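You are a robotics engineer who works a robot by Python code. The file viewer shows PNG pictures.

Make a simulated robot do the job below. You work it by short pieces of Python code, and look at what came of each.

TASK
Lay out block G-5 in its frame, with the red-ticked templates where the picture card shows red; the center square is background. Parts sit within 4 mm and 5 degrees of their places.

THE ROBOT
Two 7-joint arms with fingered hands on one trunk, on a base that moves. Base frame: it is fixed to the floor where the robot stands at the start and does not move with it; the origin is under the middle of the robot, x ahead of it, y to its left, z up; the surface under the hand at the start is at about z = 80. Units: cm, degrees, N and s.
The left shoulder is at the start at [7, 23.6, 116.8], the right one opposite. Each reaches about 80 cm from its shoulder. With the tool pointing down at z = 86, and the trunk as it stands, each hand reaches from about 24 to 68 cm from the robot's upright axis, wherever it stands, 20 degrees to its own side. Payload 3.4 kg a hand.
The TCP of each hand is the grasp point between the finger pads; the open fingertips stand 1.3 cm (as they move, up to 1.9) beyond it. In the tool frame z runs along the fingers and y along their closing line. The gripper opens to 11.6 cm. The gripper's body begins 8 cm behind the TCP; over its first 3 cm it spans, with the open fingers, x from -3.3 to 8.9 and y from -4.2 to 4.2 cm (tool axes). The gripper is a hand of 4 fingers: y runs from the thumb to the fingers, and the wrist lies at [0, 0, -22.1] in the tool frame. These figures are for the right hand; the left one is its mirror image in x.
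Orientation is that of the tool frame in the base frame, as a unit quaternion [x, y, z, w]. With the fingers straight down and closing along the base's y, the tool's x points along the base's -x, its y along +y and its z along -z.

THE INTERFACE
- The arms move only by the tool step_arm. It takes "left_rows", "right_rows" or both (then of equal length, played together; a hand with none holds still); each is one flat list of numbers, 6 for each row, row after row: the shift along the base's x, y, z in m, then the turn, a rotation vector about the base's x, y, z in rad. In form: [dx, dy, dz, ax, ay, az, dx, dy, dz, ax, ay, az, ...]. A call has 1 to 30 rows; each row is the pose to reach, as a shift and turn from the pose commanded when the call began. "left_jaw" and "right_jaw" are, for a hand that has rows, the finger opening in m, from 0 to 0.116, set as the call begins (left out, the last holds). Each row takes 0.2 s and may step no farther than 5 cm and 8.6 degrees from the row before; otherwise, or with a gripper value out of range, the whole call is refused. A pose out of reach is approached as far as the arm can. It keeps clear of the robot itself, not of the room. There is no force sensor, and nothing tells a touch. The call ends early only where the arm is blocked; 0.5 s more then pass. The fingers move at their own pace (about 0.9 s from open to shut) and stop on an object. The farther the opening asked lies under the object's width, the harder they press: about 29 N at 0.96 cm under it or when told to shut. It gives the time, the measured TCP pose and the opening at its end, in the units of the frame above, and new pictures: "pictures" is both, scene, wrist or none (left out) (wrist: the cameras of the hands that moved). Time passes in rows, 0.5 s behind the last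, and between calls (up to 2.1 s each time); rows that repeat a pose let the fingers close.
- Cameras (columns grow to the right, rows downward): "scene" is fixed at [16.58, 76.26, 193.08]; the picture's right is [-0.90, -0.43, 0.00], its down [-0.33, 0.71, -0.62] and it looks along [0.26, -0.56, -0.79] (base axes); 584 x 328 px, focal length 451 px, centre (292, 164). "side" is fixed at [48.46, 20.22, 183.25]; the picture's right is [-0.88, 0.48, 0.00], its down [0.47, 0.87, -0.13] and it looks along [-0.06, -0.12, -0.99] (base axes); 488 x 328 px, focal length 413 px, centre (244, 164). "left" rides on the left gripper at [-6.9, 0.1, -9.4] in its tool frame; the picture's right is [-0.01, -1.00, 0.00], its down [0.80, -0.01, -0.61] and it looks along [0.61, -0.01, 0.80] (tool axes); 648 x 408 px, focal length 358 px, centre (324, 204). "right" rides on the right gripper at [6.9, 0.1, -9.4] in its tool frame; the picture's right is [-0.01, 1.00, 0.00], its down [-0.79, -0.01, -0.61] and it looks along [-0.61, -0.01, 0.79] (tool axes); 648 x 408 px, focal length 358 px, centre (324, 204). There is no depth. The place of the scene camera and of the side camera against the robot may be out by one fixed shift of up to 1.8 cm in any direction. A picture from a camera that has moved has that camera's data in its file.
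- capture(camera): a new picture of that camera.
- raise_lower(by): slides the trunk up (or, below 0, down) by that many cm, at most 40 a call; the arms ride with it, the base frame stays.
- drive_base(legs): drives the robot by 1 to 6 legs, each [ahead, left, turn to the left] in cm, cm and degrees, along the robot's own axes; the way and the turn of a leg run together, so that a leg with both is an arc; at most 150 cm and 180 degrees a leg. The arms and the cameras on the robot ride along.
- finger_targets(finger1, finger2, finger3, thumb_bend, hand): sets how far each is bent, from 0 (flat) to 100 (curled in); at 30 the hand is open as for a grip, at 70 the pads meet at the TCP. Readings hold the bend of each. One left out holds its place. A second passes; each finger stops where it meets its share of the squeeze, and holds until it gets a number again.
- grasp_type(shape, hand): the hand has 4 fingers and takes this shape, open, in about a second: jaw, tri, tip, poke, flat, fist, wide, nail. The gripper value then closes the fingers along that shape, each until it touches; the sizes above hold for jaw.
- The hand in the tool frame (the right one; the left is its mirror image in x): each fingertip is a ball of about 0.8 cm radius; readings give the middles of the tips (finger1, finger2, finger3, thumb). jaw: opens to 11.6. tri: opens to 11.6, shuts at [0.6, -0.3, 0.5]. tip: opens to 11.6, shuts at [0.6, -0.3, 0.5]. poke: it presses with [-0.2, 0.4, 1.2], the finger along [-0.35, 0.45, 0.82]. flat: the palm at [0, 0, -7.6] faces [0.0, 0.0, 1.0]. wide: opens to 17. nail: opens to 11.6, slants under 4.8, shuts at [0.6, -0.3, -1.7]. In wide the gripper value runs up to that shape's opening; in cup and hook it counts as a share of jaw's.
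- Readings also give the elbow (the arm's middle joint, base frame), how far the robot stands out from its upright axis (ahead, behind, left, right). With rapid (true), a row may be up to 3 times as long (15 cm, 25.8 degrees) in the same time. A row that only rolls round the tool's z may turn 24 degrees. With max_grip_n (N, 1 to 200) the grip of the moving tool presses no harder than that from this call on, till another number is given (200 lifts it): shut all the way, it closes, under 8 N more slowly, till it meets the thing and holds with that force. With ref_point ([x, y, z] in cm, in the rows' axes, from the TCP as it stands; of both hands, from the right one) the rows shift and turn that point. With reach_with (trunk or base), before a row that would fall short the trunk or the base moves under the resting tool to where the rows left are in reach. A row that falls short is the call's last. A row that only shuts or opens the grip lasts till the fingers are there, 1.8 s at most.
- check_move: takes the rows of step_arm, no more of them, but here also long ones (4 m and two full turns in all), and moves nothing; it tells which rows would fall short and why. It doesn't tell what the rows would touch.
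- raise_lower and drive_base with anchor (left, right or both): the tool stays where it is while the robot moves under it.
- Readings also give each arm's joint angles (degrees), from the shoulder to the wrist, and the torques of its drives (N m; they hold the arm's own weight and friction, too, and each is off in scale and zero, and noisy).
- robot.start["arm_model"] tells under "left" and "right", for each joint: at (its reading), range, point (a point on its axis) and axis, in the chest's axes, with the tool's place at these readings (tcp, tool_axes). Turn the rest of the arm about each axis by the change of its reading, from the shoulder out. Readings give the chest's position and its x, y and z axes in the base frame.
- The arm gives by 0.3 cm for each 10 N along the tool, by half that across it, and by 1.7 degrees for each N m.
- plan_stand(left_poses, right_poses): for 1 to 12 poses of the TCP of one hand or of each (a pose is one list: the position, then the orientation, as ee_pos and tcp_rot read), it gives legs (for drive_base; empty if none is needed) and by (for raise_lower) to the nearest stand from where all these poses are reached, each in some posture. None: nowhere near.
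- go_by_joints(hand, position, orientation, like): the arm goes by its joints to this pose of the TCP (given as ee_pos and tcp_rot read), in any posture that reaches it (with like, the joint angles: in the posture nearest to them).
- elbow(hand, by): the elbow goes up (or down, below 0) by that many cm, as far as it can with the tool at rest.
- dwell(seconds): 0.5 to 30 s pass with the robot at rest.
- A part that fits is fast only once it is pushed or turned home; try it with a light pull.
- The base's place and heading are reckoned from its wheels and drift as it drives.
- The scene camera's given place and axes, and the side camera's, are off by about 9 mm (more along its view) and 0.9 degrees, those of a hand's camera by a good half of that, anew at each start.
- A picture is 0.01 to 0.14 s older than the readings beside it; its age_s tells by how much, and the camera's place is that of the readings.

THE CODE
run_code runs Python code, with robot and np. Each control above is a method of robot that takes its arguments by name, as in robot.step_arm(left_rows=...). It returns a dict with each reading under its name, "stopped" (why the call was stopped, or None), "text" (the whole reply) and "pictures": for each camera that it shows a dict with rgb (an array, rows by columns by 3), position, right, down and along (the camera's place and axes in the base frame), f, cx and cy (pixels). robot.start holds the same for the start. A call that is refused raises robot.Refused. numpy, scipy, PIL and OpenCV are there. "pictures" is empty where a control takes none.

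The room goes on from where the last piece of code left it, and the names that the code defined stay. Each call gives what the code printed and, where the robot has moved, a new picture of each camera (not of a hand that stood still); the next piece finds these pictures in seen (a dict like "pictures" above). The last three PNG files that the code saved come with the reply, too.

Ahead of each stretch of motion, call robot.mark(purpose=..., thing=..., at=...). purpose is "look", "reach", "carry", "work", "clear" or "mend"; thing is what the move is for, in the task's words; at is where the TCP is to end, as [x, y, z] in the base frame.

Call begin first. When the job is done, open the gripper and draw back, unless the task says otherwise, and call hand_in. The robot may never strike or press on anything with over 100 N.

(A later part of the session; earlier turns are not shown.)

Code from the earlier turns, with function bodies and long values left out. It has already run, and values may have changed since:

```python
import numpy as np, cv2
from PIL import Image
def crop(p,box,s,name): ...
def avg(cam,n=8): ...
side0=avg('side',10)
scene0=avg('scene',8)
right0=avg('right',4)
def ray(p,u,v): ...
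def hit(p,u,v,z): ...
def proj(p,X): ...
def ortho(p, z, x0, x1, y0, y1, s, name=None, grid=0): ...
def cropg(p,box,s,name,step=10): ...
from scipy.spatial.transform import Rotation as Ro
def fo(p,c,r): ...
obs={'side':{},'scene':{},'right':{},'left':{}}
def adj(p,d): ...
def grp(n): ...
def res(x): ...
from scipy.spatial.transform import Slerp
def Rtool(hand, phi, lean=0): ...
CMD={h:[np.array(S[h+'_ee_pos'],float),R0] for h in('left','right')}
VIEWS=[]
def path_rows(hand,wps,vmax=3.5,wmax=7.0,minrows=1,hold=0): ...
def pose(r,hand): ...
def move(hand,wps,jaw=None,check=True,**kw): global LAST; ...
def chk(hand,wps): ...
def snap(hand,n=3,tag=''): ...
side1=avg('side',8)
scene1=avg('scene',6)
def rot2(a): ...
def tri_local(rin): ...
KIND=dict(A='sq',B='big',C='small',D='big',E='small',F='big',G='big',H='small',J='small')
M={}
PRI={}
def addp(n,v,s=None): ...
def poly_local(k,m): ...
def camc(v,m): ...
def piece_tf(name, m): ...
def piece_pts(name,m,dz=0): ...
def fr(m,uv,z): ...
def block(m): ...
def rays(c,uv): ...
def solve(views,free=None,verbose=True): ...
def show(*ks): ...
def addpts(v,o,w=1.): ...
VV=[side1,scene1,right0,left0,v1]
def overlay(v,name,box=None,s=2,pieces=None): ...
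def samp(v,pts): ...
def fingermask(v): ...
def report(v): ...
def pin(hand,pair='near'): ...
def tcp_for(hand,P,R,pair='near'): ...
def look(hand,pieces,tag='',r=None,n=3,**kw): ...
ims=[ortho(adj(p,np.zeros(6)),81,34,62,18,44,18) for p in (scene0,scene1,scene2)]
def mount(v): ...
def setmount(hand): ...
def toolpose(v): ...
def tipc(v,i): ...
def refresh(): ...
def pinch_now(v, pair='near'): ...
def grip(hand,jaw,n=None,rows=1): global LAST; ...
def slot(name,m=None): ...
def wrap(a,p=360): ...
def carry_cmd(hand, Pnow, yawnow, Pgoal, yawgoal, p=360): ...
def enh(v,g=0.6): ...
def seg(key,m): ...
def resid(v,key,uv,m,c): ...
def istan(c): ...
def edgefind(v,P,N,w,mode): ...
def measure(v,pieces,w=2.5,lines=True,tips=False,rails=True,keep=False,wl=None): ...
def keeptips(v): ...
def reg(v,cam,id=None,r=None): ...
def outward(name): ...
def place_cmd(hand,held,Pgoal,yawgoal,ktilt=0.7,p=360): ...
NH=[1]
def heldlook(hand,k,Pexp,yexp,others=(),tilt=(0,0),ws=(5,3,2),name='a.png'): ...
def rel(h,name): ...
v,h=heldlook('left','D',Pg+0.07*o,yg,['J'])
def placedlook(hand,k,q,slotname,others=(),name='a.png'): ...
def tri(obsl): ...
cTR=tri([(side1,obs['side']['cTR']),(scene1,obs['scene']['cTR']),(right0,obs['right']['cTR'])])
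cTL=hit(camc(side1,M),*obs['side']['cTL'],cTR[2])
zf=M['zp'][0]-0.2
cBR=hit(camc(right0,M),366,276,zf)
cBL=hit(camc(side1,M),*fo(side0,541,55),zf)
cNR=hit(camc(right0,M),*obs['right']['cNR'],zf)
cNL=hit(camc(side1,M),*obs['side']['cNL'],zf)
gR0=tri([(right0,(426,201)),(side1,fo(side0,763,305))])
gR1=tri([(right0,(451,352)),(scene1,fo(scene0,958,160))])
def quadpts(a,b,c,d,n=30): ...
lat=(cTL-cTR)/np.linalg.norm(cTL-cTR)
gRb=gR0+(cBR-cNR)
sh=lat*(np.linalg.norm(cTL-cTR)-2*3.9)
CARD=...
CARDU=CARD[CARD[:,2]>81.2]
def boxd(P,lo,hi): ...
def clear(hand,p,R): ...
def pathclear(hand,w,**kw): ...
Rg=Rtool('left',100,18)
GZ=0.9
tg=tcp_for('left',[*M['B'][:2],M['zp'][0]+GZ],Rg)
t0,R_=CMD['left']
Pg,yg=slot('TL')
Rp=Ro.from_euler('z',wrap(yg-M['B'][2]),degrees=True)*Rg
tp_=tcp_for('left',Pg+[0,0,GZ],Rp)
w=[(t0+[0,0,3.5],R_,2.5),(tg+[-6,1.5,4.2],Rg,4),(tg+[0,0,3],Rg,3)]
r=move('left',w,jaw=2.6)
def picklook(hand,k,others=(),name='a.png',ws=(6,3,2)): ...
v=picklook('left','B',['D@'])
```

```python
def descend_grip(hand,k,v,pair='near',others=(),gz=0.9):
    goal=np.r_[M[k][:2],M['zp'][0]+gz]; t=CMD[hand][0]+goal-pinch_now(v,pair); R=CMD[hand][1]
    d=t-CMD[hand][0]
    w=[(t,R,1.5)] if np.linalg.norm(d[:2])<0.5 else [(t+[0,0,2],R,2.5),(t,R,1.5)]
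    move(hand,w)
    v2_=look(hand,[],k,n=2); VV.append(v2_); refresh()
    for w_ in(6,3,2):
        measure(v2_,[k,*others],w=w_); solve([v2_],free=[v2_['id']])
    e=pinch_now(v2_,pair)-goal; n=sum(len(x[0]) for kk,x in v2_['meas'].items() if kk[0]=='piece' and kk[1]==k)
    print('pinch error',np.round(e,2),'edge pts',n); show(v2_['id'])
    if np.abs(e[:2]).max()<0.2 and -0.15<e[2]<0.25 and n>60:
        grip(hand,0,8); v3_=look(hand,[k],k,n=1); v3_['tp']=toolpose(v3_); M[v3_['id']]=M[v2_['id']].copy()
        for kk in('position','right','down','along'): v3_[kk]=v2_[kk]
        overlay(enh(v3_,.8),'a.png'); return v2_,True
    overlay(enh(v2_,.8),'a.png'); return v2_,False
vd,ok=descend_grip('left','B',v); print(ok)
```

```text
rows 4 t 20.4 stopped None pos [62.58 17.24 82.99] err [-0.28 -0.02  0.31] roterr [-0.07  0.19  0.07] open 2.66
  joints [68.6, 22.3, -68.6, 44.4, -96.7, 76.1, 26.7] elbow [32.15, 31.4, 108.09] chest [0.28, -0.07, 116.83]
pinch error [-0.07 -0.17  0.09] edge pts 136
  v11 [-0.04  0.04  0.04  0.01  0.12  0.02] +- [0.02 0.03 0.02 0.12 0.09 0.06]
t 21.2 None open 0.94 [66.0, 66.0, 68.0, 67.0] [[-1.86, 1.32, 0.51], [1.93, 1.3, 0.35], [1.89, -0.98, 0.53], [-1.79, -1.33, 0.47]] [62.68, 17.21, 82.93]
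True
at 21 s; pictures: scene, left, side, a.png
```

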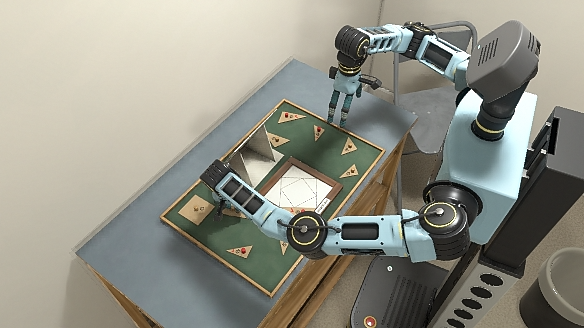

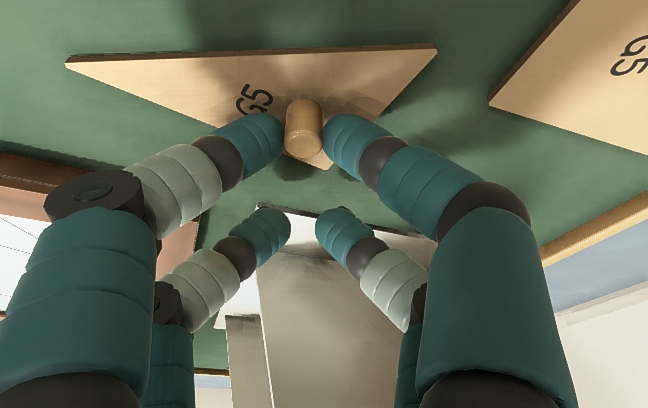

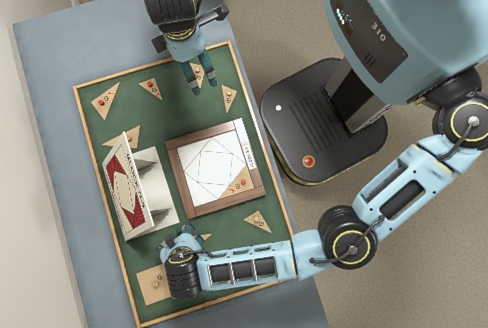

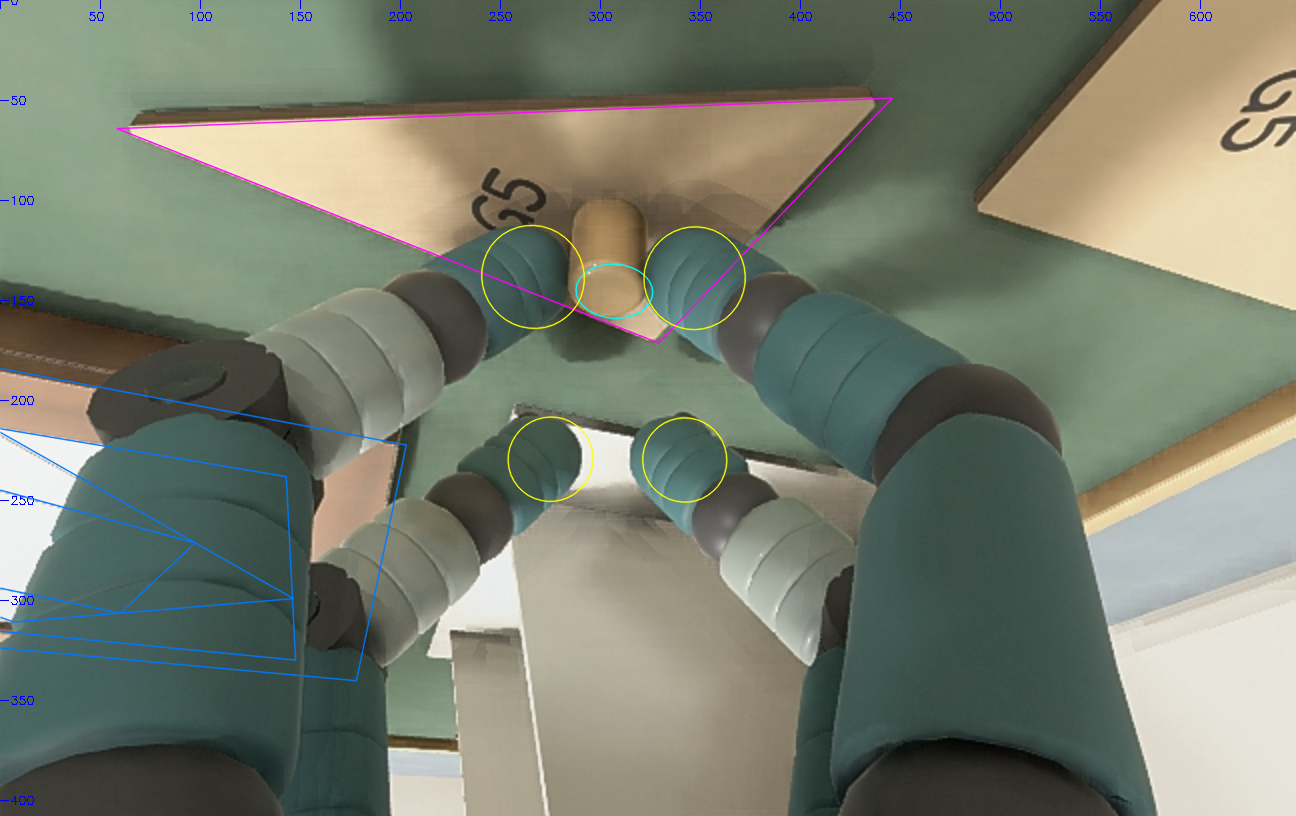

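```python
def camB(c): return np.array([c['right'],c['down'],c['along']]).T
def relcam(v,name):
    c=camc(v,M); R,t=piece_tf(name,M); B=camB(c); return B.T@R,B.T@(t-c['position'])
def fromcam(v,rc):
    c=camc(v,M); B=camB(c); R=B@rc[0]; t=c['position']+B@rc[1]
    n=R[:,2]; tilt=np.degrees([-n[1],n[0]]); Rz=Ro.from_rotvec(np.radians([*tilt,0])).inv().as_matrix()@R
    return np.array([t[0],t[1],np.degrees(np.arctan2(Rz[1,0],Rz[0,0])),t[2],*tilt])
HELD={}
def heldlook(hand,k,others=(),ws=(6,4,2,2),name='a.png'):
    NH[0]+=1; h='%s#%d'%(k,NH[0]); v=look(hand,[],h,n=4); VV.append(v); refresh()
    addp(h,fromcam(v,HELD[hand]),[3,3,10,3,1.,1.])
    for i,w_ in enumerate(ws):
        if i<2: 
            measure(v,[h,*others],w=w_); v['meas']={a:b for a,b in v['meas'].items() if a[1]!=h}
            solve([v],free=[v['id']]); M[h]=fromcam(v,HELD[hand]); PRI[h]=(M[h].copy(),np.array([.5,.5,5,.15,1.,1.]))
    for w_ in ws:
        measure(v,[h,*others],w=w_,wl=2); solve([v],free=[v['id'],h])
    HELD[hand]=relcam(v,h)
    show(v['id'],h); report(v); overlay(enh(v),name); return v,h
np.set_printoptions(suppress=True)
def carry(hand,k,slotname,vd,via=(),up=4.2,hov=0.9,inset=0.1,yaw=None,go=True):
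    HELD[hand]=relcam(vd,k); Pg,yg=slot(slotname); p=90 if slotname=='C' else 360
    o=outward(slotname) if slotname!='C' else np.zeros(3)
    t0,Rg=CMD[hand]; t,R=carry_cmd(hand,np.r_[M[k][:2],M['zp']],M[k][2],Pg-inset*o+[0,0,hov],yg,p)
    sl=Slerp([0,1],Ro.concatenate([Rg,R])); a=t0+[0,0,up]; b=np.r_[t[:2],a[2]]
    w=[(a,Rg,2.2)]+[(a+(b-a)*f+np.array(d),sl(f),3.5) for f,d in via]+[(b,R,3.5),(t,R,1.6)]
    print('card clearance',pathclear(hand,w)); c_=chk(hand,w); print(c_)
    if not go or not c_.startswith('every') or pathclear(hand,w).min()<1.5: return None
    return move(hand,w)
robot.mark(purpose="carry",thing="large plain G5 template to the far-left corner of the frame",at=[float(a) for a in tp_])
r=carry('left','B','TL',vd,via=[(0.5,[-2,2,0])])
if r: v,h=heldlook('left','B',['D@']); rel(h,'TL'); print(r['left_fingertips'])
```

```text
card clearance [3.6 3.2 3.  3.  3.2 3.4 3.8 4.2 4.6 4.8 4.5 4.1 3.8 3.5 3.3 3.2 3.2 3.1
 2.9 2.7]
every row is in reach
left fingertips at the last pose, as now bent (base frame): [[53.9, 8.8, 83.8], [57.3, 10.0, 85.1], [56.6, 12.2, 85.0], [53.2, 11.3, 83.8]]
rows 20 t 25.7 stopped None pos [55.   10.48 84.95] err [-0.18 -0.15  0.16] roterr [-0.03  0.12  0.08] open 0.0
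  joints [62.9, 25.4, -73.5, 88.5, -132.1, 89.6, 168.5] elbow [30.36, 32.97, 105.67] chest [0.26, -0.1, 116.79]
  v13 [-0.04  0.11  0.11 -0.09 -0.07  0.09] +- [0.03 0.03 0.03 0.13 0.13 0.09]
  B#4 [  53.47    9.93 -100.06   82.72   -0.39    0.26] +- [0.09 0.05 0.78 0.12 0.91 0.99]
v13 pieceB#42:32/0.0/0.1 kbotB#4:11/-0.7/1.0 line13:59/-0.1/0.2 line22:11/0.1/0.1 line23:7/0.0/0.0 railrout0:32/-0.3/0.4 railrout3:23/-0.4/0.4
B#4 vs TL : legs outward (short leg, long leg) [-0.084 -0.125] dyaw 0.53 dz 0.637 tilt [-0.39  0.26]
[[-1.8, 0.6, 0.43], [1.89, 0.61, 0.54], [1.86, -0.48, 0.45], [-1.85, -0.56, 0.38]]
at 26 s; pictures: scene, left, side, a.png
```

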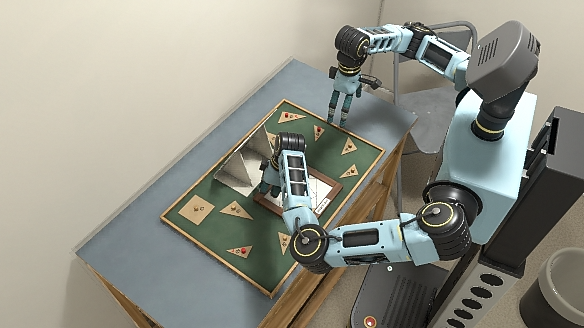

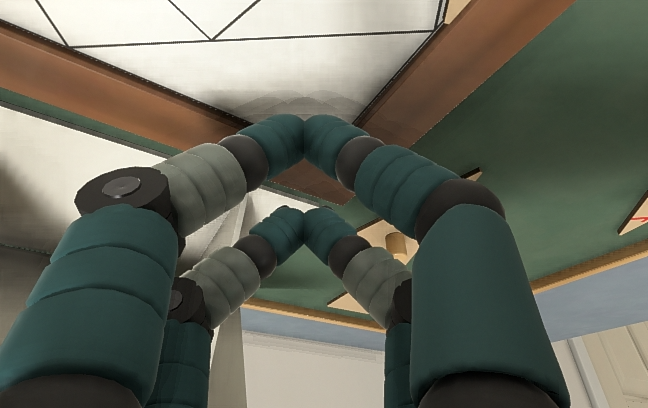

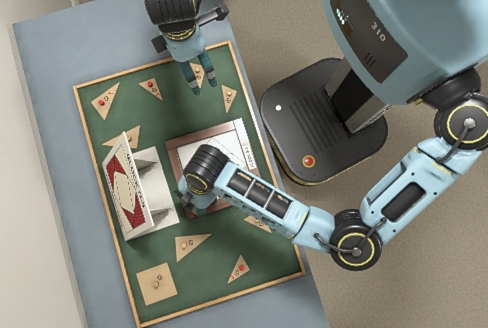

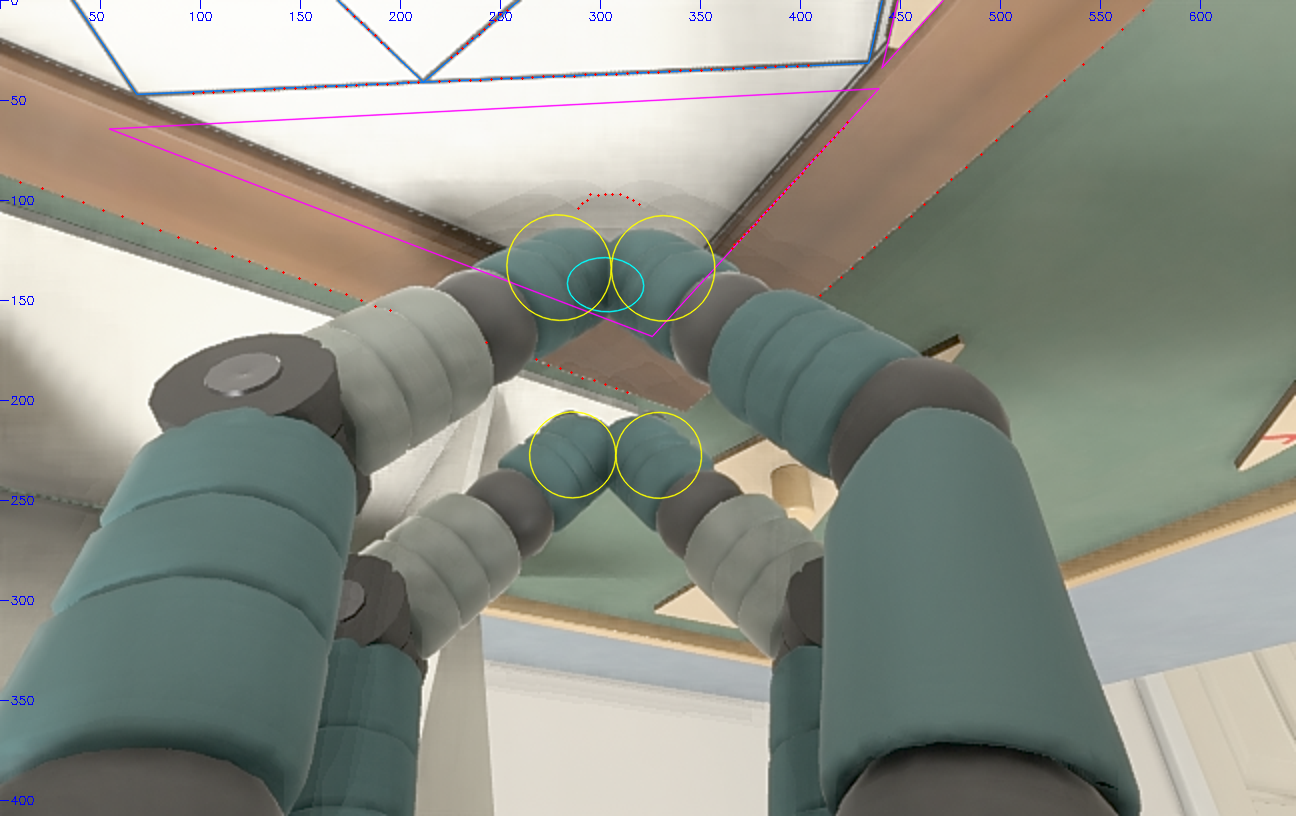

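```python
VV.remove(v); 
side3=reg(avg('side',8),'side'); scene3=reg(avg('scene',6),'scene')
addp('Bb',M['B'],[2,2,20])
for w_ in(4,2,1.5):
    measure(side3,['Bb','A','C'],w=w_,lines=False,rails=False); solve([side3],free=['Bb'])
show('B','Bb'); report(side3)
overlay(side3,'a.png',(130,200,260,320),8)
g1=[u for u in VIEWS if u['tag']=='D gripped'][0]; g2=[u for u in VIEWS if u['tag']=='B'][-1]; g3=[u for u in VIEWS if u['tag']=='D hover frame'][0]
ims=[cropg(enh(g,.7),(240,80,370,250),4,'c.png',20) for g in(g1,g3,g2)]
Image.fromarray(np.hstack(ims)).save('b.png')
print(robot.step_arm.__doc__)
```

```text
Traceback (most recent call last):
  File "code27", line 2, in <module>
    VV.remove(v);
    ~~~~~~~~~^^^
ValueError: The truth value of an array with more than one element is ambiguous. Use a.any() or a.all()
at 26 s; pictures: none, as the robot has not moved
```

```python
VV[:]=[u for u in VV if u is not v]
side3=reg(avg('side',8),'side'); scene3=reg(avg('scene',6),'scene')
addp('Bb',M['B'],[2,2,20])
for w_ in(4,2,1.5):
    measure(side3,['Bb','A','C'],w=w_,lines=False,rails=False); solve([side3],free=['Bb'])
show('B','Bb'); report(side3)
overlay(side3,'a.png',(130,200,260,320),8)
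g1=[u for u in VIEWS if u['tag']=='D gripped'][0]; g2=[u for u in VIEWS if u['tag']=='B'][-1]; g3=[u for u in VIEWS if u['tag']=='D hover frame'][0]
ims=[cropg(enh(g,.7),(240,80,370,250),4,'c.png',20) for g in(g1,g3,g2)]
Image.fromarray(np.hstack(ims)).save('b.png')
```

```text
B [ 62.44  19.04 159.54] +- [0.01 0.01 0.11]
  Bb [ 62.46  18.76 157.18] +- [0.05 0.04 0.7 ]
side pieceBb0:12/-0.1/0.1 pieceBb1:15/-0.1/0.1 pieceBb2:8/-0.0/0.1 pieceA0:11/-0.0/0.1 pieceA1:11/-0.0/0.1 pieceA2:11/-0.0/0.1 pieceA3:11/-0.0/0.0 pieceC0:8/-0.1/0.1 pieceC1:10/-0.1/0.1 pieceC2:6/-0.1/0.1
at 26 s; pictures: a.png, c.png, b.png
```

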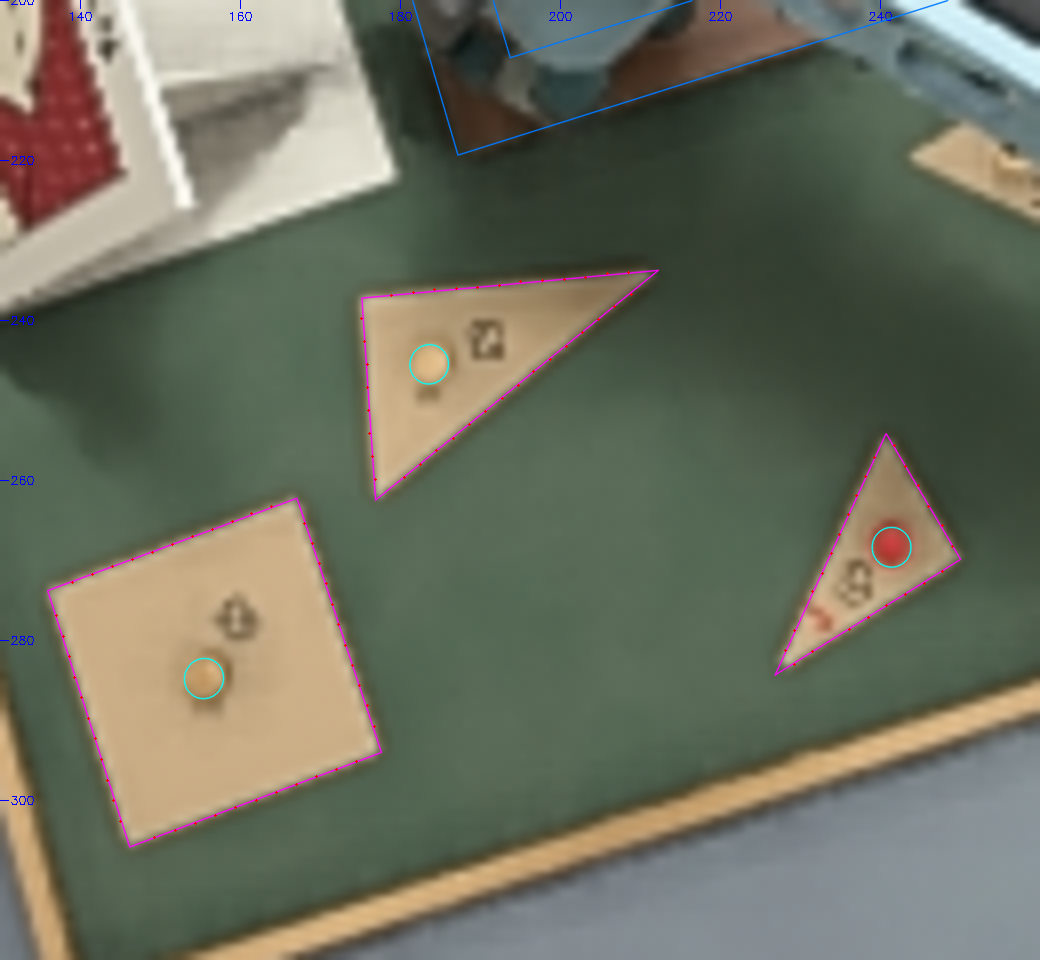

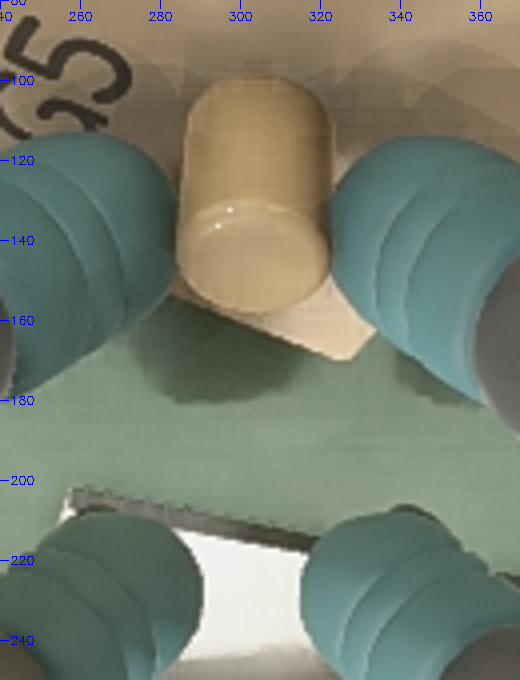

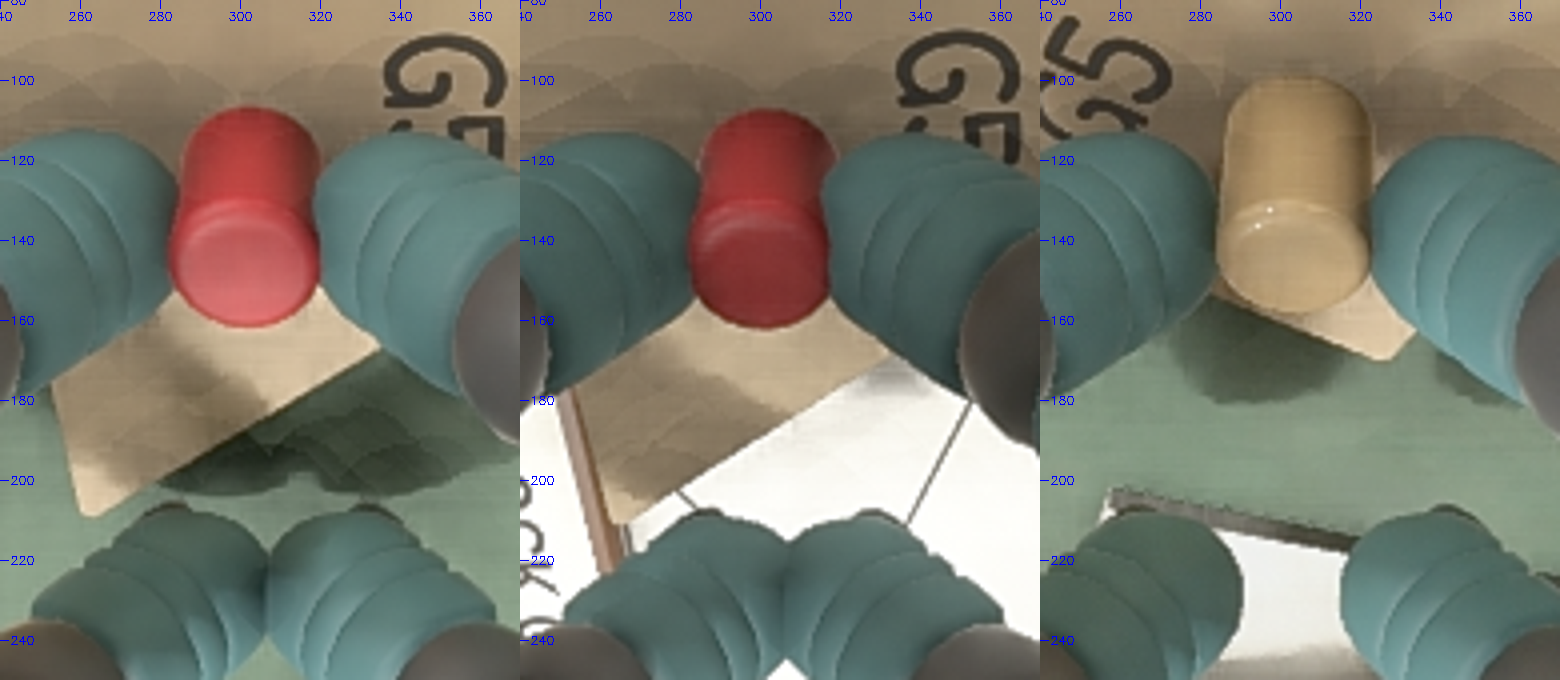

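```python
Rg=Rtool('left',93,18); tg=tcp_for('left',[*M['Bb'][:2],M['zp'][0]+GZ],Rg)
t0,R_=CMD['left']; sl=Slerp([0,1],Ro.concatenate([R_,Rg])); b=tg+[0,0,3]
w=[((t0+b)/2+[-2,2,1.5],sl(0.5),3.5),(b,Rg,3)]
print(pathclear('left',w,wmax=7.5),chk('left',w+[(tg,Rg)]))
robot.mark(purpose="mend",thing="large plain G5 template that slipped from the pinch",at=[float(a) for a in tg])
r=move('left',w,jaw=2.6,wmax=7.5); print(r['left_fingertips'])
v=picklook('left','Bb',['D@','A'])
```

```text
[2.8 2.9 3.  3.3 3.7 4.1 4.6 5.  4.9 4.4 4.  3.6 3.3 3.  2.9 2.8] every row is in reach
left fingertips at the last pose, as now bent (base frame): [[61.7, 18.7, 81.9], [61.9, 15.1, 83.0], [63.0, 15.2, 83.0], [62.9, 18.7, 82.0]]
rows 16 t 29.7 stopped None pos [62.51 17.1  85.92] err [-0.04 -0.01  0.08] roterr [0.1  0.02 0.2 ] open 2.57
  joints [72.0, 22.5, -69.3, 44.8, -94.4, 80.6, 21.1] elbow [32.28, 31.56, 109.6] chest [0.29, -0.07, 116.79]
[[-1.99, 2.15, 0.51], [1.81, 2.07, 0.5], [1.92, -2.1, 0.53], [-1.79, -2.12, 0.53]]
  Bb [ 62.49  18.72 157.15] +- [0.03 0.01 0.15]
  v14 [ 0.01  0.09  0.1  -0.12  0.1   0.16] +- [0.05 0.03 0.02 0.08 0.1  0.05]
moved [ 0.03 -0.04 -0.03] pinch [62.38 18.67 84.86]
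v14 pieceBb0:60/0.1/0.1 pieceBb1:41/0.1/0.1 pieceBb2:52/-0.0/0.1 ktopBb:14/-0.3/0.3 kbotBb:10/0.4/0.4 pieceD@0:5/0.4/0.4 pieceD@1:8/0.3/0.3 pieceA1:59/0.0/0.2 line10:14/-0.1/0.5 line13:18/-0.0/0.1 line22:5/0.0/0.1 railrin0:13/-0.5/0.5
at 30 s; pictures: scene, left, side, a.png
```

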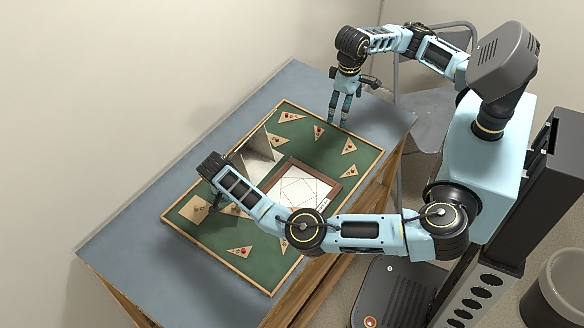

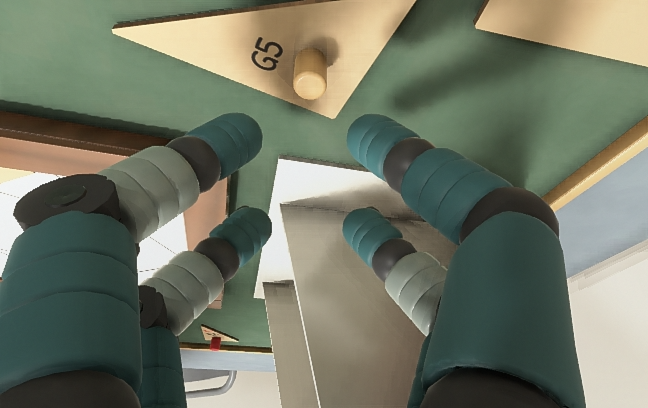

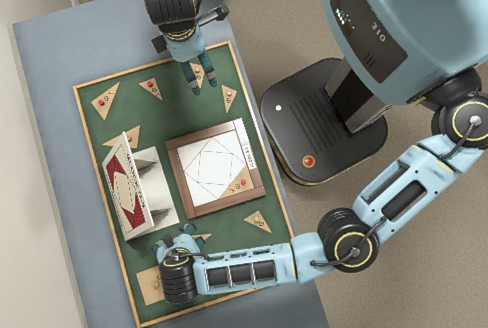

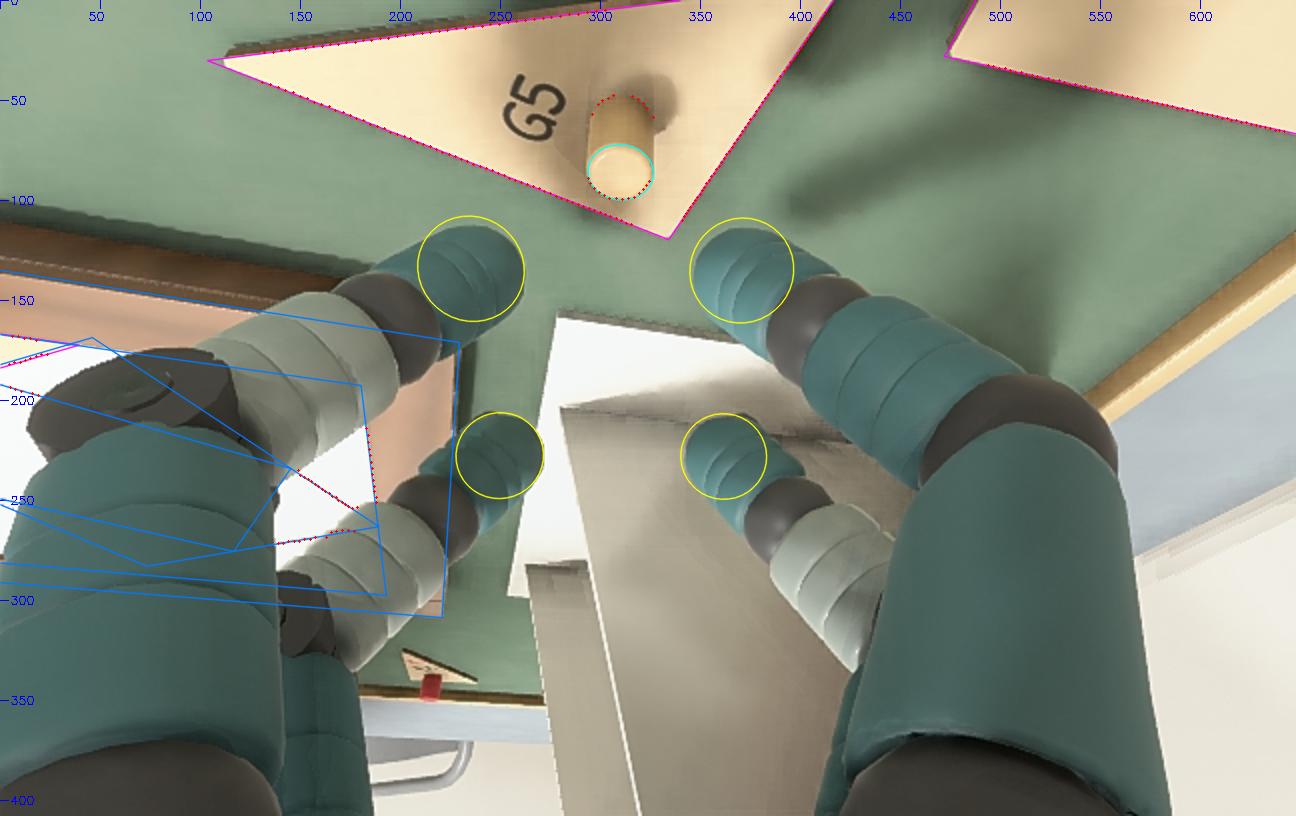

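```python
def gaps(r,hand):
    f=np.array(r[hand+'_fingertips']); return round(f[0,1]-f[3,1]-1.6,2),round(f[1,1]-f[2,1]-1.6,2)
def descend_grip(hand,k,v,pair='near',others=(),gz=0.9,force=8,bias=0.06):
    R=CMD[hand][1]; cd=R.apply([-1 if hand=='left' else 1,0,0]); cd[2]=0; cd/=np.linalg.norm(cd)
    goal=np.r_[M[k][:2],M['zp'][0]+gz]+bias*cd; t=CMD[hand][0]+goal-pinch_now(v,pair)-[0,0,0.08]
    d=t-CMD[hand][0]
    w=[(t,R,1.5)] if np.linalg.norm(d[:2])<0.5 else [(t+[0,0,2],R,2.5),(t,R,1.5)]
    move(hand,w)
    v2_=look(hand,[],k,n=2); VV.append(v2_); refresh()
    for w_ in(6,3,2):
        measure(v2_,[k,*others],w=w_); solve([v2_],free=[v2_['id']])
    e=pinch_now(v2_,pair)-goal; n=sum(len(x[0]) for kk,x in v2_['meas'].items() if kk[0]=='piece' and kk[1]==k)
    print('pinch error',np.round(e,2),'edge pts',n); show(v2_['id'])
    if np.abs(e[:2]).max()<0.2 and -0.2<e[2]<0.2 and n>60:
        return v2_,pinch(hand,k,v2_,pair,force)
    overlay(enh(v2_,.8),'a.png'); return v2_,False
def pinch(hand,k,v2_,pair='near',force=8):
    r=grip(hand,0,force,rows=5); print('gaps near, far',gaps(r,hand))
    v3_=look(hand,[k],k,n=1); v3_['tp']=toolpose(v3_); M[v3_['id']]=M[v2_['id']].copy()
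    for kk in('position','right','down','along'): v3_[kk]=v2_[kk]
    v3_.pop('open'); overlay(enh(v3_,.8),'a.png'); g=gaps(r,hand)[0 if pair=='near' else 1]
    return 0.4<g<0.98
vd,ok=descend_grip('left','Bb',v,gz=0.87); print(ok)
```

```text
rows 4 t 31.0 stopped None pos [62.53 17.05 82.86] err [-0.13 -0.16  0.22] roterr [0.1  0.02 0.2 ] open 2.61
  joints [70.2, 19.5, -69.7, 38.5, -94.6, 77.5, 17.2] elbow [32.79, 30.14, 108.38] chest [0.26, 0.05, 116.63]
pinch error [ 0.04 -0.04  0.12] edge pts 132
  v15 [ 0.09  0.01  0.07 -0.02  0.1   0.03] +- [0.03 0.02 0.02 0.1  0.13 0.08]
t 32.7 None open 0.44 [67.0, 71.0, 71.0, 68.0] [[-1.85, 1.31, 0.46], [1.94, 0.54, 0.38], [1.91, -0.6, 0.42], [-1.86, -1.03, 0.37]] [62.69, 17.05, 82.75]
gaps near, far (np.float64(0.74), np.float64(-0.46))
True
at 33 s; pictures: scene, left, side, a.png
```

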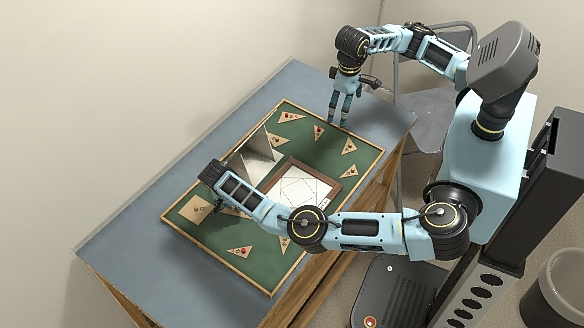

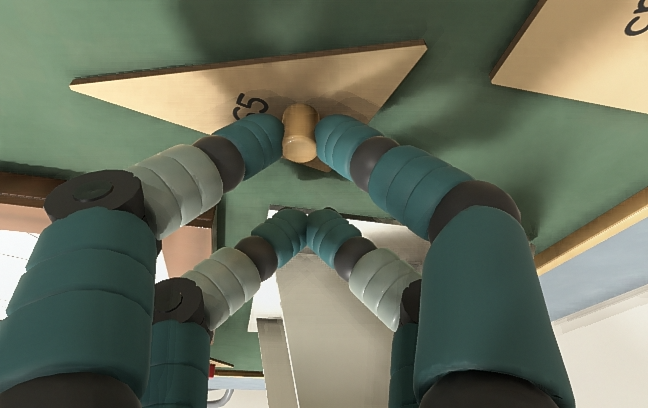

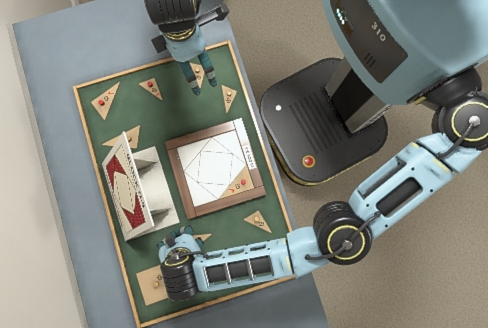

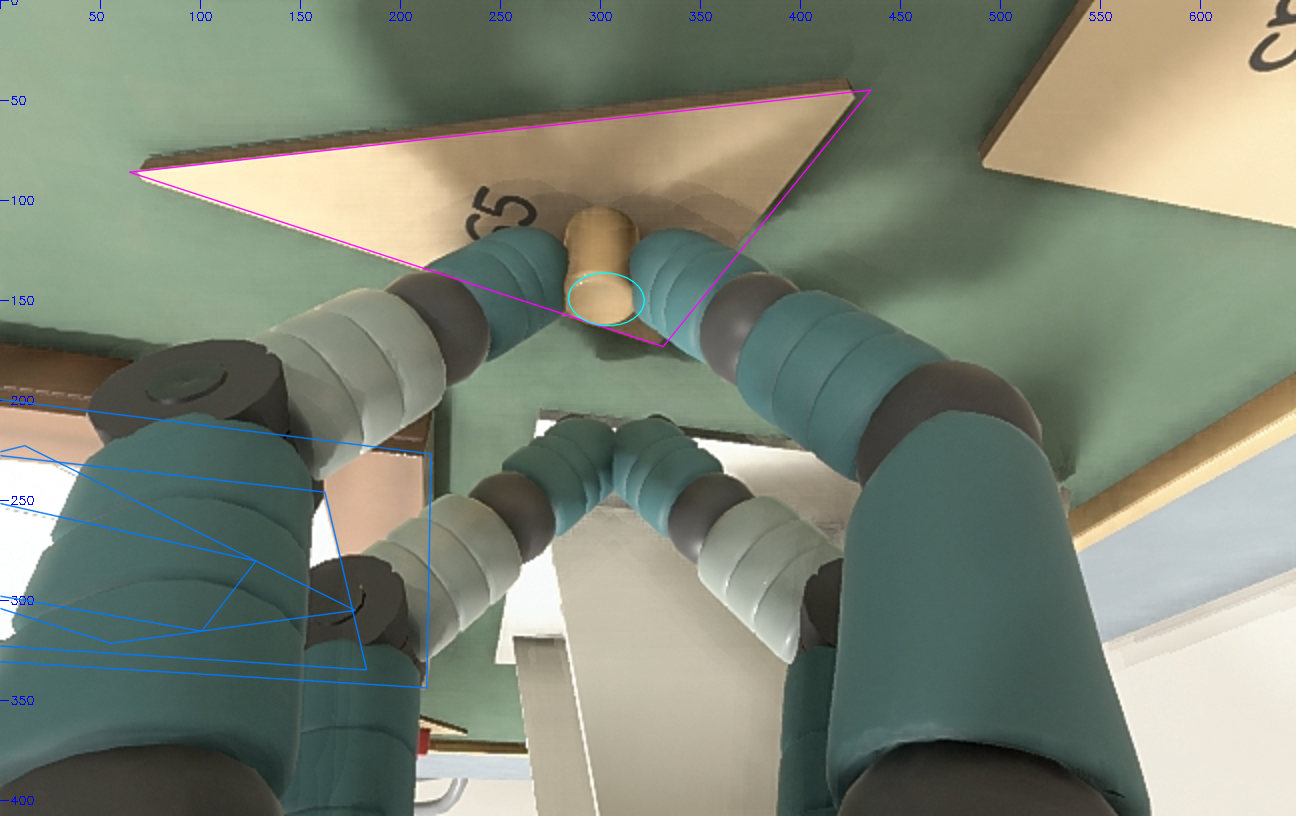

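```python
_resid2=resid
def resid(v,key,uv,m,c):
    if key[0] in('piece','pieceb','line','rail','railb'):
        a,b,ce=seg(key,m); n=np.cross(a-c['position'],b-c['position'])
        return -(rays(c,uv)@n)*c['f']/np.hypot(n@c['right'],n@c['down'])
    return _resid2(v,key,uv,m,c)
def measure(v,pieces,w=2.5,lines=True,tips=False,rails=True,keep=False,wl=None):
    c=camc(v,M); v['pieces']=pieces; wl=wl or w; H_,W_=v['rgb'].shape[:2]
    if not keep: v['meas']={}
    hand=v['cam'] in('left','right')
    polys={}
    for k in pieces:
        P=piece_pts(k,M); P=np.r_[P,piece_pts(k,M,-M['th'][0])]
        if ((P-c['position'])@c['along']).min()>1: polys[k]=cv2.convexHull(proj(c,P).astype(np.float32))
    def free(P,skip=None,mg=3):
        ok=np.ones(len(P),bool)
        for k,pl in polys.items():
            if k==skip or (skip is not None and '#' not in k): continue
            ok&=np.array([cv2.pointPolygonTest(pl,(float(a),float(b)),True)<-mg for a,b in P])
        return ok
    def doseg(key,mode,t0=.08,t1=.92,ww=w,wt=3.0,skip=None):
        a,b,ce=seg(key,M); X=a+np.linspace(t0,t1,200)[:,None]*(b-a)
        X=X[(X-c['position'])@c['along']>2]
        if len(X)<5: return
        P=proj(c,X); ins=(P[:,0]>3)&(P[:,0]<W_-3)&(P[:,1]>3)&(P[:,1]<H_-3); X=X[ins]; P=P[ins]
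        if len(X)<5: return
        A,B_=P[0],P[-1]; ln=np.linalg.norm(B_-A)
        if ln<8: return
        n=int(np.clip(ln/3,5,60)); P=A+np.linspace(0,1,n)[:,None]*(B_-A); t=(B_-A)/ln; N=np.array([-t[1],t[0]])
        xm=X[len(X)//2]
        if (proj(c,xm+(ce-xm)*0.02)-A)@N>0: N=-N
        P=P[free(P,skip,5 if hand else 2)]
        if len(P)<4: return
        uv=edgefind(v,P,np.tile(N,(len(P),1)),ww,mode)
        if len(uv)>=4: v['meas'][key]=(uv,wt/np.sqrt(max(len(uv),6)/3))
    for k in pieces:
        for i in range(len(poly_local(k[0],M))):
            a,b,ce=seg(('piece',k,i),M); e=(b-a)/np.linalg.norm(b-a); n=(a-ce)-e*((a-ce)@e); n/=np.linalg.norm(n)
            d=c['position']-(a+b)/2; wd=M['th'][0]*(d@n)/np.hypot(d@n,d[2])*c['f']/np.linalg.norm(d)
            doseg(('piece',k,i),'dark' if wd>0.8 or not hand else 'piece',.08,.92,skip=k)
        if hand:
            R,t=piece_tf(k,M); ce=t+R[:,2]*M['kh'][0]
            if (ce-c['position'])@c['along']>2:
                e=ce-c['position']; a0=np.arctan2(e[1],e[0]); a=a0+np.linspace(-1.3,1.3,14)
                D_=np.c_[np.cos(a),np.sin(a),0*a]; P=proj(c,ce+M['kr']*D_); N=P-proj(c,ce); N/=np.linalg.norm(N,axis=1)[:,None]
                uv=edgefind(v,P,N,w,'any')
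                if len(uv)>=5: v['meas'][('ktop',k)]=(uv,0.5)
                a=a+np.pi; D_=np.c_[np.cos(a),np.sin(a),0*a]; P=proj(c,t+M['kr']*D_); N=P-proj(c,t); N/=np.linalg.norm(N,axis=1)[:,None]
                uv=edgefind(v,P,N,w,'any')
                if len(uv)>=5: v['meas'][('kbot',k)]=(uv,0.5)
    if lines:
        for l in(1,2):
            for i in range(4): doseg(('line',l,i),'line',.03,.97,ww=wl)
    if rails:
        for i in range(4):
            a,b,ce=seg(('rail','rin',i),M); n=(a+b)/2-ce
            if (c['position']-a)@n>0: doseg(('rail','rin',i),'white',ww=wl,wt=1.5)
            if hand and (c['position']-seg(('rail','rout',i),M)[0])@n<0: doseg(('rail','rout',i),'any',ww=wl,wt=1.5)
def overlay(v,name,box=None,s=2,pieces=None):
    box=box or (0,0,v['rgb'].shape[1],v['rgb'].shape[0])
    im=cropg(v,box,s,name,50 if s<4 else 20); c=camc(v,M)
    def draw(P,col):
        for i in range(len(P)):
            X=P[i]+np.linspace(0,1,30)[:,None]*(P[(i+1)%len(P)]-P[i]); X=X[(X-c['position'])@c['along']>1.5]
            if len(X)>1: cv2.polylines(im,[np.round((proj(c,X)-box[:2])*s*8-4).astype(np.int32)],False,col,1,cv2.LINE_AA,3)
    for k in (pieces or v.get('pieces',KIND)):
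        draw(piece_pts(k,M),(255,0,255)); R,t=piece_tf(k,M); a=np.linspace(0,6.283,20)
        draw(np.c_[np.cos(a)*M['kr'],np.sin(a)*M['kr'],0*a+M['kh']]@R.T+t,(0,255,255))
    for key in [('line',1),('line',2),('rail','rin'),('rail','rout')]: draw(np.array([seg((*key,i),M)[0] for i in range(4)]),(0,120,255))
    for key,(uv,w) in v['meas'].items():
        for q in np.atleast_2d(uv): cv2.circle(im,tuple(np.round((q-box[:2])*s-.5).astype(int)),1,(255,0,0),-1)
    Image.fromarray(im).save(name)
def carry(hand,k,slotname,vd,via=(),up=4.2,hov=0.9,inset=0.1,pair='near',wmax=7.0):
    HELD[hand]=relcam(vd,k); Pg,yg=slot(slotname); p=90 if slotname=='C' else 360
    o=outward(slotname) if slotname!='C' else np.zeros(3)
    t0,Rg=CMD[hand]; t,R=carry_cmd(hand,np.r_[M[k][:2],M['zp']],M[k][2],Pg-inset*o+[0,0,hov],yg,p)
    sl=Slerp([0,1],Ro.concatenate([Rg,R])); a=t0+[0,0,up]; b=np.r_[t[:2],a[2]]
    w=[(a+(b-a)*f+np.array(d),sl(f),3.5) for f,d in via]+[(b,R,3.5),(t,R,1.6)]
    pc=pathclear(hand,[(a,Rg,2)]+w); c_=chk(hand,[(a,Rg,2)]+w); print('card clearance',pc.min(),c_.split('\n')[0])
    if not c_.startswith('every') or pc.min()<1.5: print(c_); return None
    r=move(hand,[(t0+[0,0,0.8],Rg,0.8),(a-[0,0,0.5],Rg,1.8)]); g=gaps(r,hand); print('gaps',g)
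    if g[0 if pair=='near' else 1]<0.3: print('LOST'); return None
    r=move(hand,w,wmax=wmax); print('gaps',gaps(r,hand)); return r
robot.mark(purpose="carry",thing="large plain G5 template to the far-left corner of the frame",at=[float(a) for a in tp_])
r=carry('left','Bb','TL',vd,via=[(0.5,[-2,2,0])])
if r: v,h=heldlook('left','B',['D@']); rel(h,'TL')
```

```text
card clearance 2.8 every row is in reach
rows 5 t 34.4 stopped None pos [62.57 17.17 86.34] err [-0.09 -0.04  0.  ] roterr [-0.15  0.08  0.1 ] open 0.39
  joints [72.6, 22.5, -69.4, 44.5, -94.2, 81.0, 21.0] elbow [32.23, 31.54, 109.95] chest [0.41, 0.0, 116.74]
gaps (np.float64(0.69), np.float64(-0.34))
rows 18 t 39.5 stopped None pos [54.92 10.3  84.88] err [-0.01 -0.09  0.14] roterr [-0.14  0.1   0.21] open 0.44
  joints [63.3, 26.5, -74.6, 89.8, -131.2, 87.6, 164.9] elbow [30.05, 33.59, 106.2] chest [0.41, -0.08, 116.91]
gaps (np.float64(0.8), np.float64(-0.34))
  v17 [ 0.05  0.14  0.1  -0.07 -0.03  0.05] +- [0.02 0.02 0.02 0.12 0.11 0.07]
  B#5 [  53.48    9.74 -101.39   82.82   -0.28   -0.65] +- [0.03 0.02 0.43 0.04 0.52 0.57]
v17 pieceB#50:38/0.1/0.1 pieceB#51:60/-0.0/0.1 pieceB#52:27/0.0/0.1 ktopB#5:11/-1.4/1.5 kbotB#5:14/0.4/0.5 line10:23/-0.1/0.1 line13:33/0.0/0.1 line22:20/-0.1/0.1 line23:22/-0.0/0.0 railrout0:45/0.5/0.5 railrout3:46/0.2/0.2
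B#5 vs TL : legs outward (short leg, long leg) [-0.272 -0.077] dyaw -0.79 dz 0.739 tilt [-0.28 -0.65]
at 40 s; pictures: scene, left, side, a.png
```

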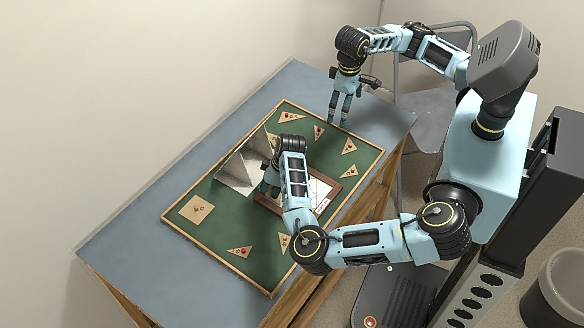

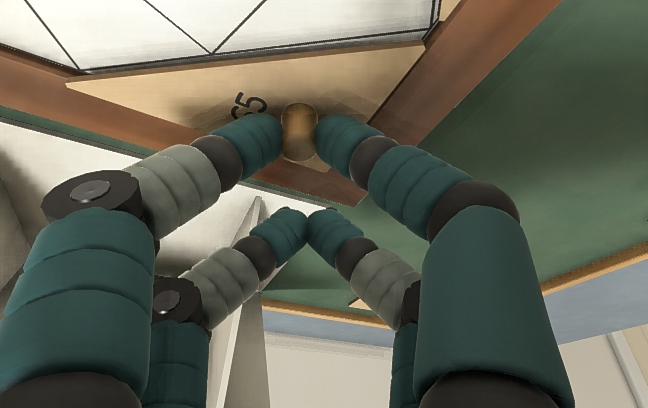

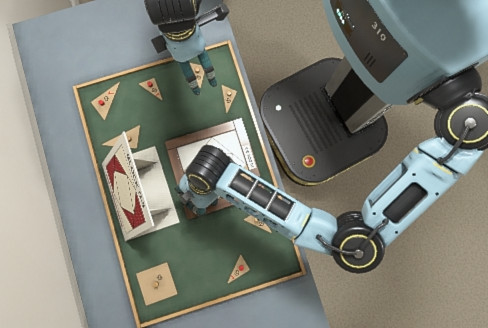

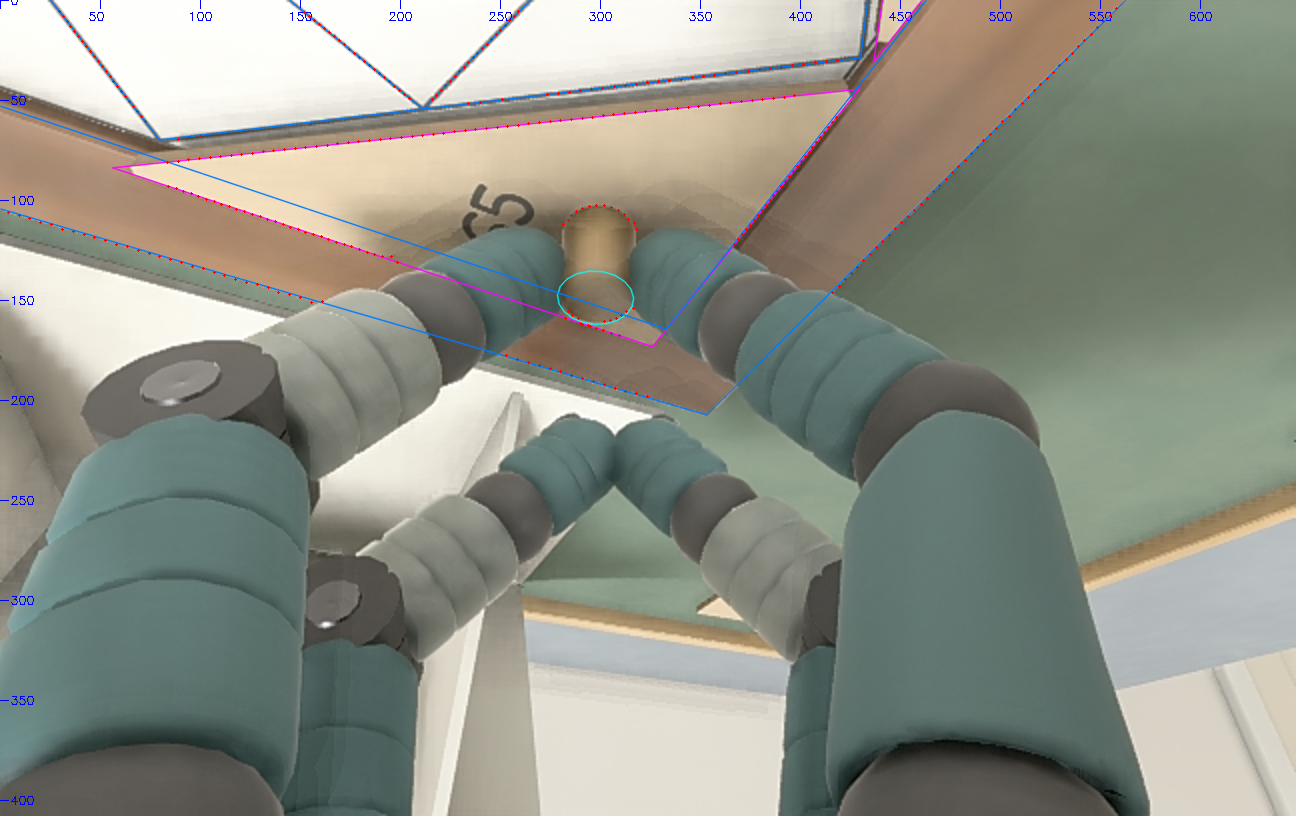

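```python
def seat(hand,k,h,slotname,out=(0.07,0.07),ins=0.12,others=(),dz=-0.03):
    Pg,yg=slot(slotname); p=90 if slotname=='C' else 360
    o=outward(slotname) if slotname!='C' else np.zeros(3); G_=Pg+np.r_[rot2(yg)@[-out[0],out[1]],0]
    t1,R1=place_cmd(hand,h,G_-(ins+0.07)*o+[0,0,0.10],yg,p=p); t2,_=place_cmd(hand,h,G_+[0,0,dz],yg,p=p)
    move(hand,[(t1,R1,0.6),(t2,R1,0.2)])
    v,h=heldlook(hand,k,others); rel(h,slotname); return v,h
def nudge(hand,k,h,slotname,out=(0.07,0.07),others=(),dz=-0.03,dyaw=0):
    Pg,yg=slot(slotname); p=90 if slotname=='C' else 360; G_=Pg+np.r_[rot2(yg)@[-out[0],out[1]],0]
    t2,R2=place_cmd(hand,h,G_+[0,0,dz],yg+dyaw,ktilt=0,p=p); move(hand,[(t2,R2,0.3)])
    v,h=heldlook(hand,k,others); rel(h,slotname); return v,h
v,h=seat('left','B',h,'TL',others=['D@'])
```

```text
rows 5 t 41.2 stopped None pos [55.01 10.6  84.08] err [-0.13 -0.12  0.11] roterr [-0.06 -0.33 -0.07] open 0.44
  joints [62.7, 26.6, -74.8, 88.9, -131.7, 86.8, 164.9] elbow [30.2, 33.28, 105.79] chest [0.37, -0.09, 116.91]
  v18 [-0.02  0.16  0.11 -0.07 -0.04  0.05] +- [0.02 0.02 0.01 0.12 0.1  0.07]
  B#6 [  53.57   10.03 -100.79   82.04   -0.1    -0.27] +- [0.03 0.02 0.4  0.04 0.47 0.53]
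v18 pieceB#60:40/0.0/0.1 pieceB#61:60/-0.0/0.1 pieceB#62:27/0.0/0.1 ktopB#6:10/-0.5/1.2 kbotB#6:13/0.2/0.3 pieceD@0:4/-0.1/0.1 line10:23/-0.0/0.0 line12:6/0.1/0.2 line22:24/-0.0/0.1 line23:28/-0.0/0.1 railrout0:42/0.6/0.6 railrout3:44/0.2/0.2
B#6 vs TL : legs outward (short leg, long leg) [ 0.035 -0.045] dyaw -0.19 dz -0.043 tilt [-0.1  -0.27]
at 41 s; pictures: scene, left, side, a.png
```

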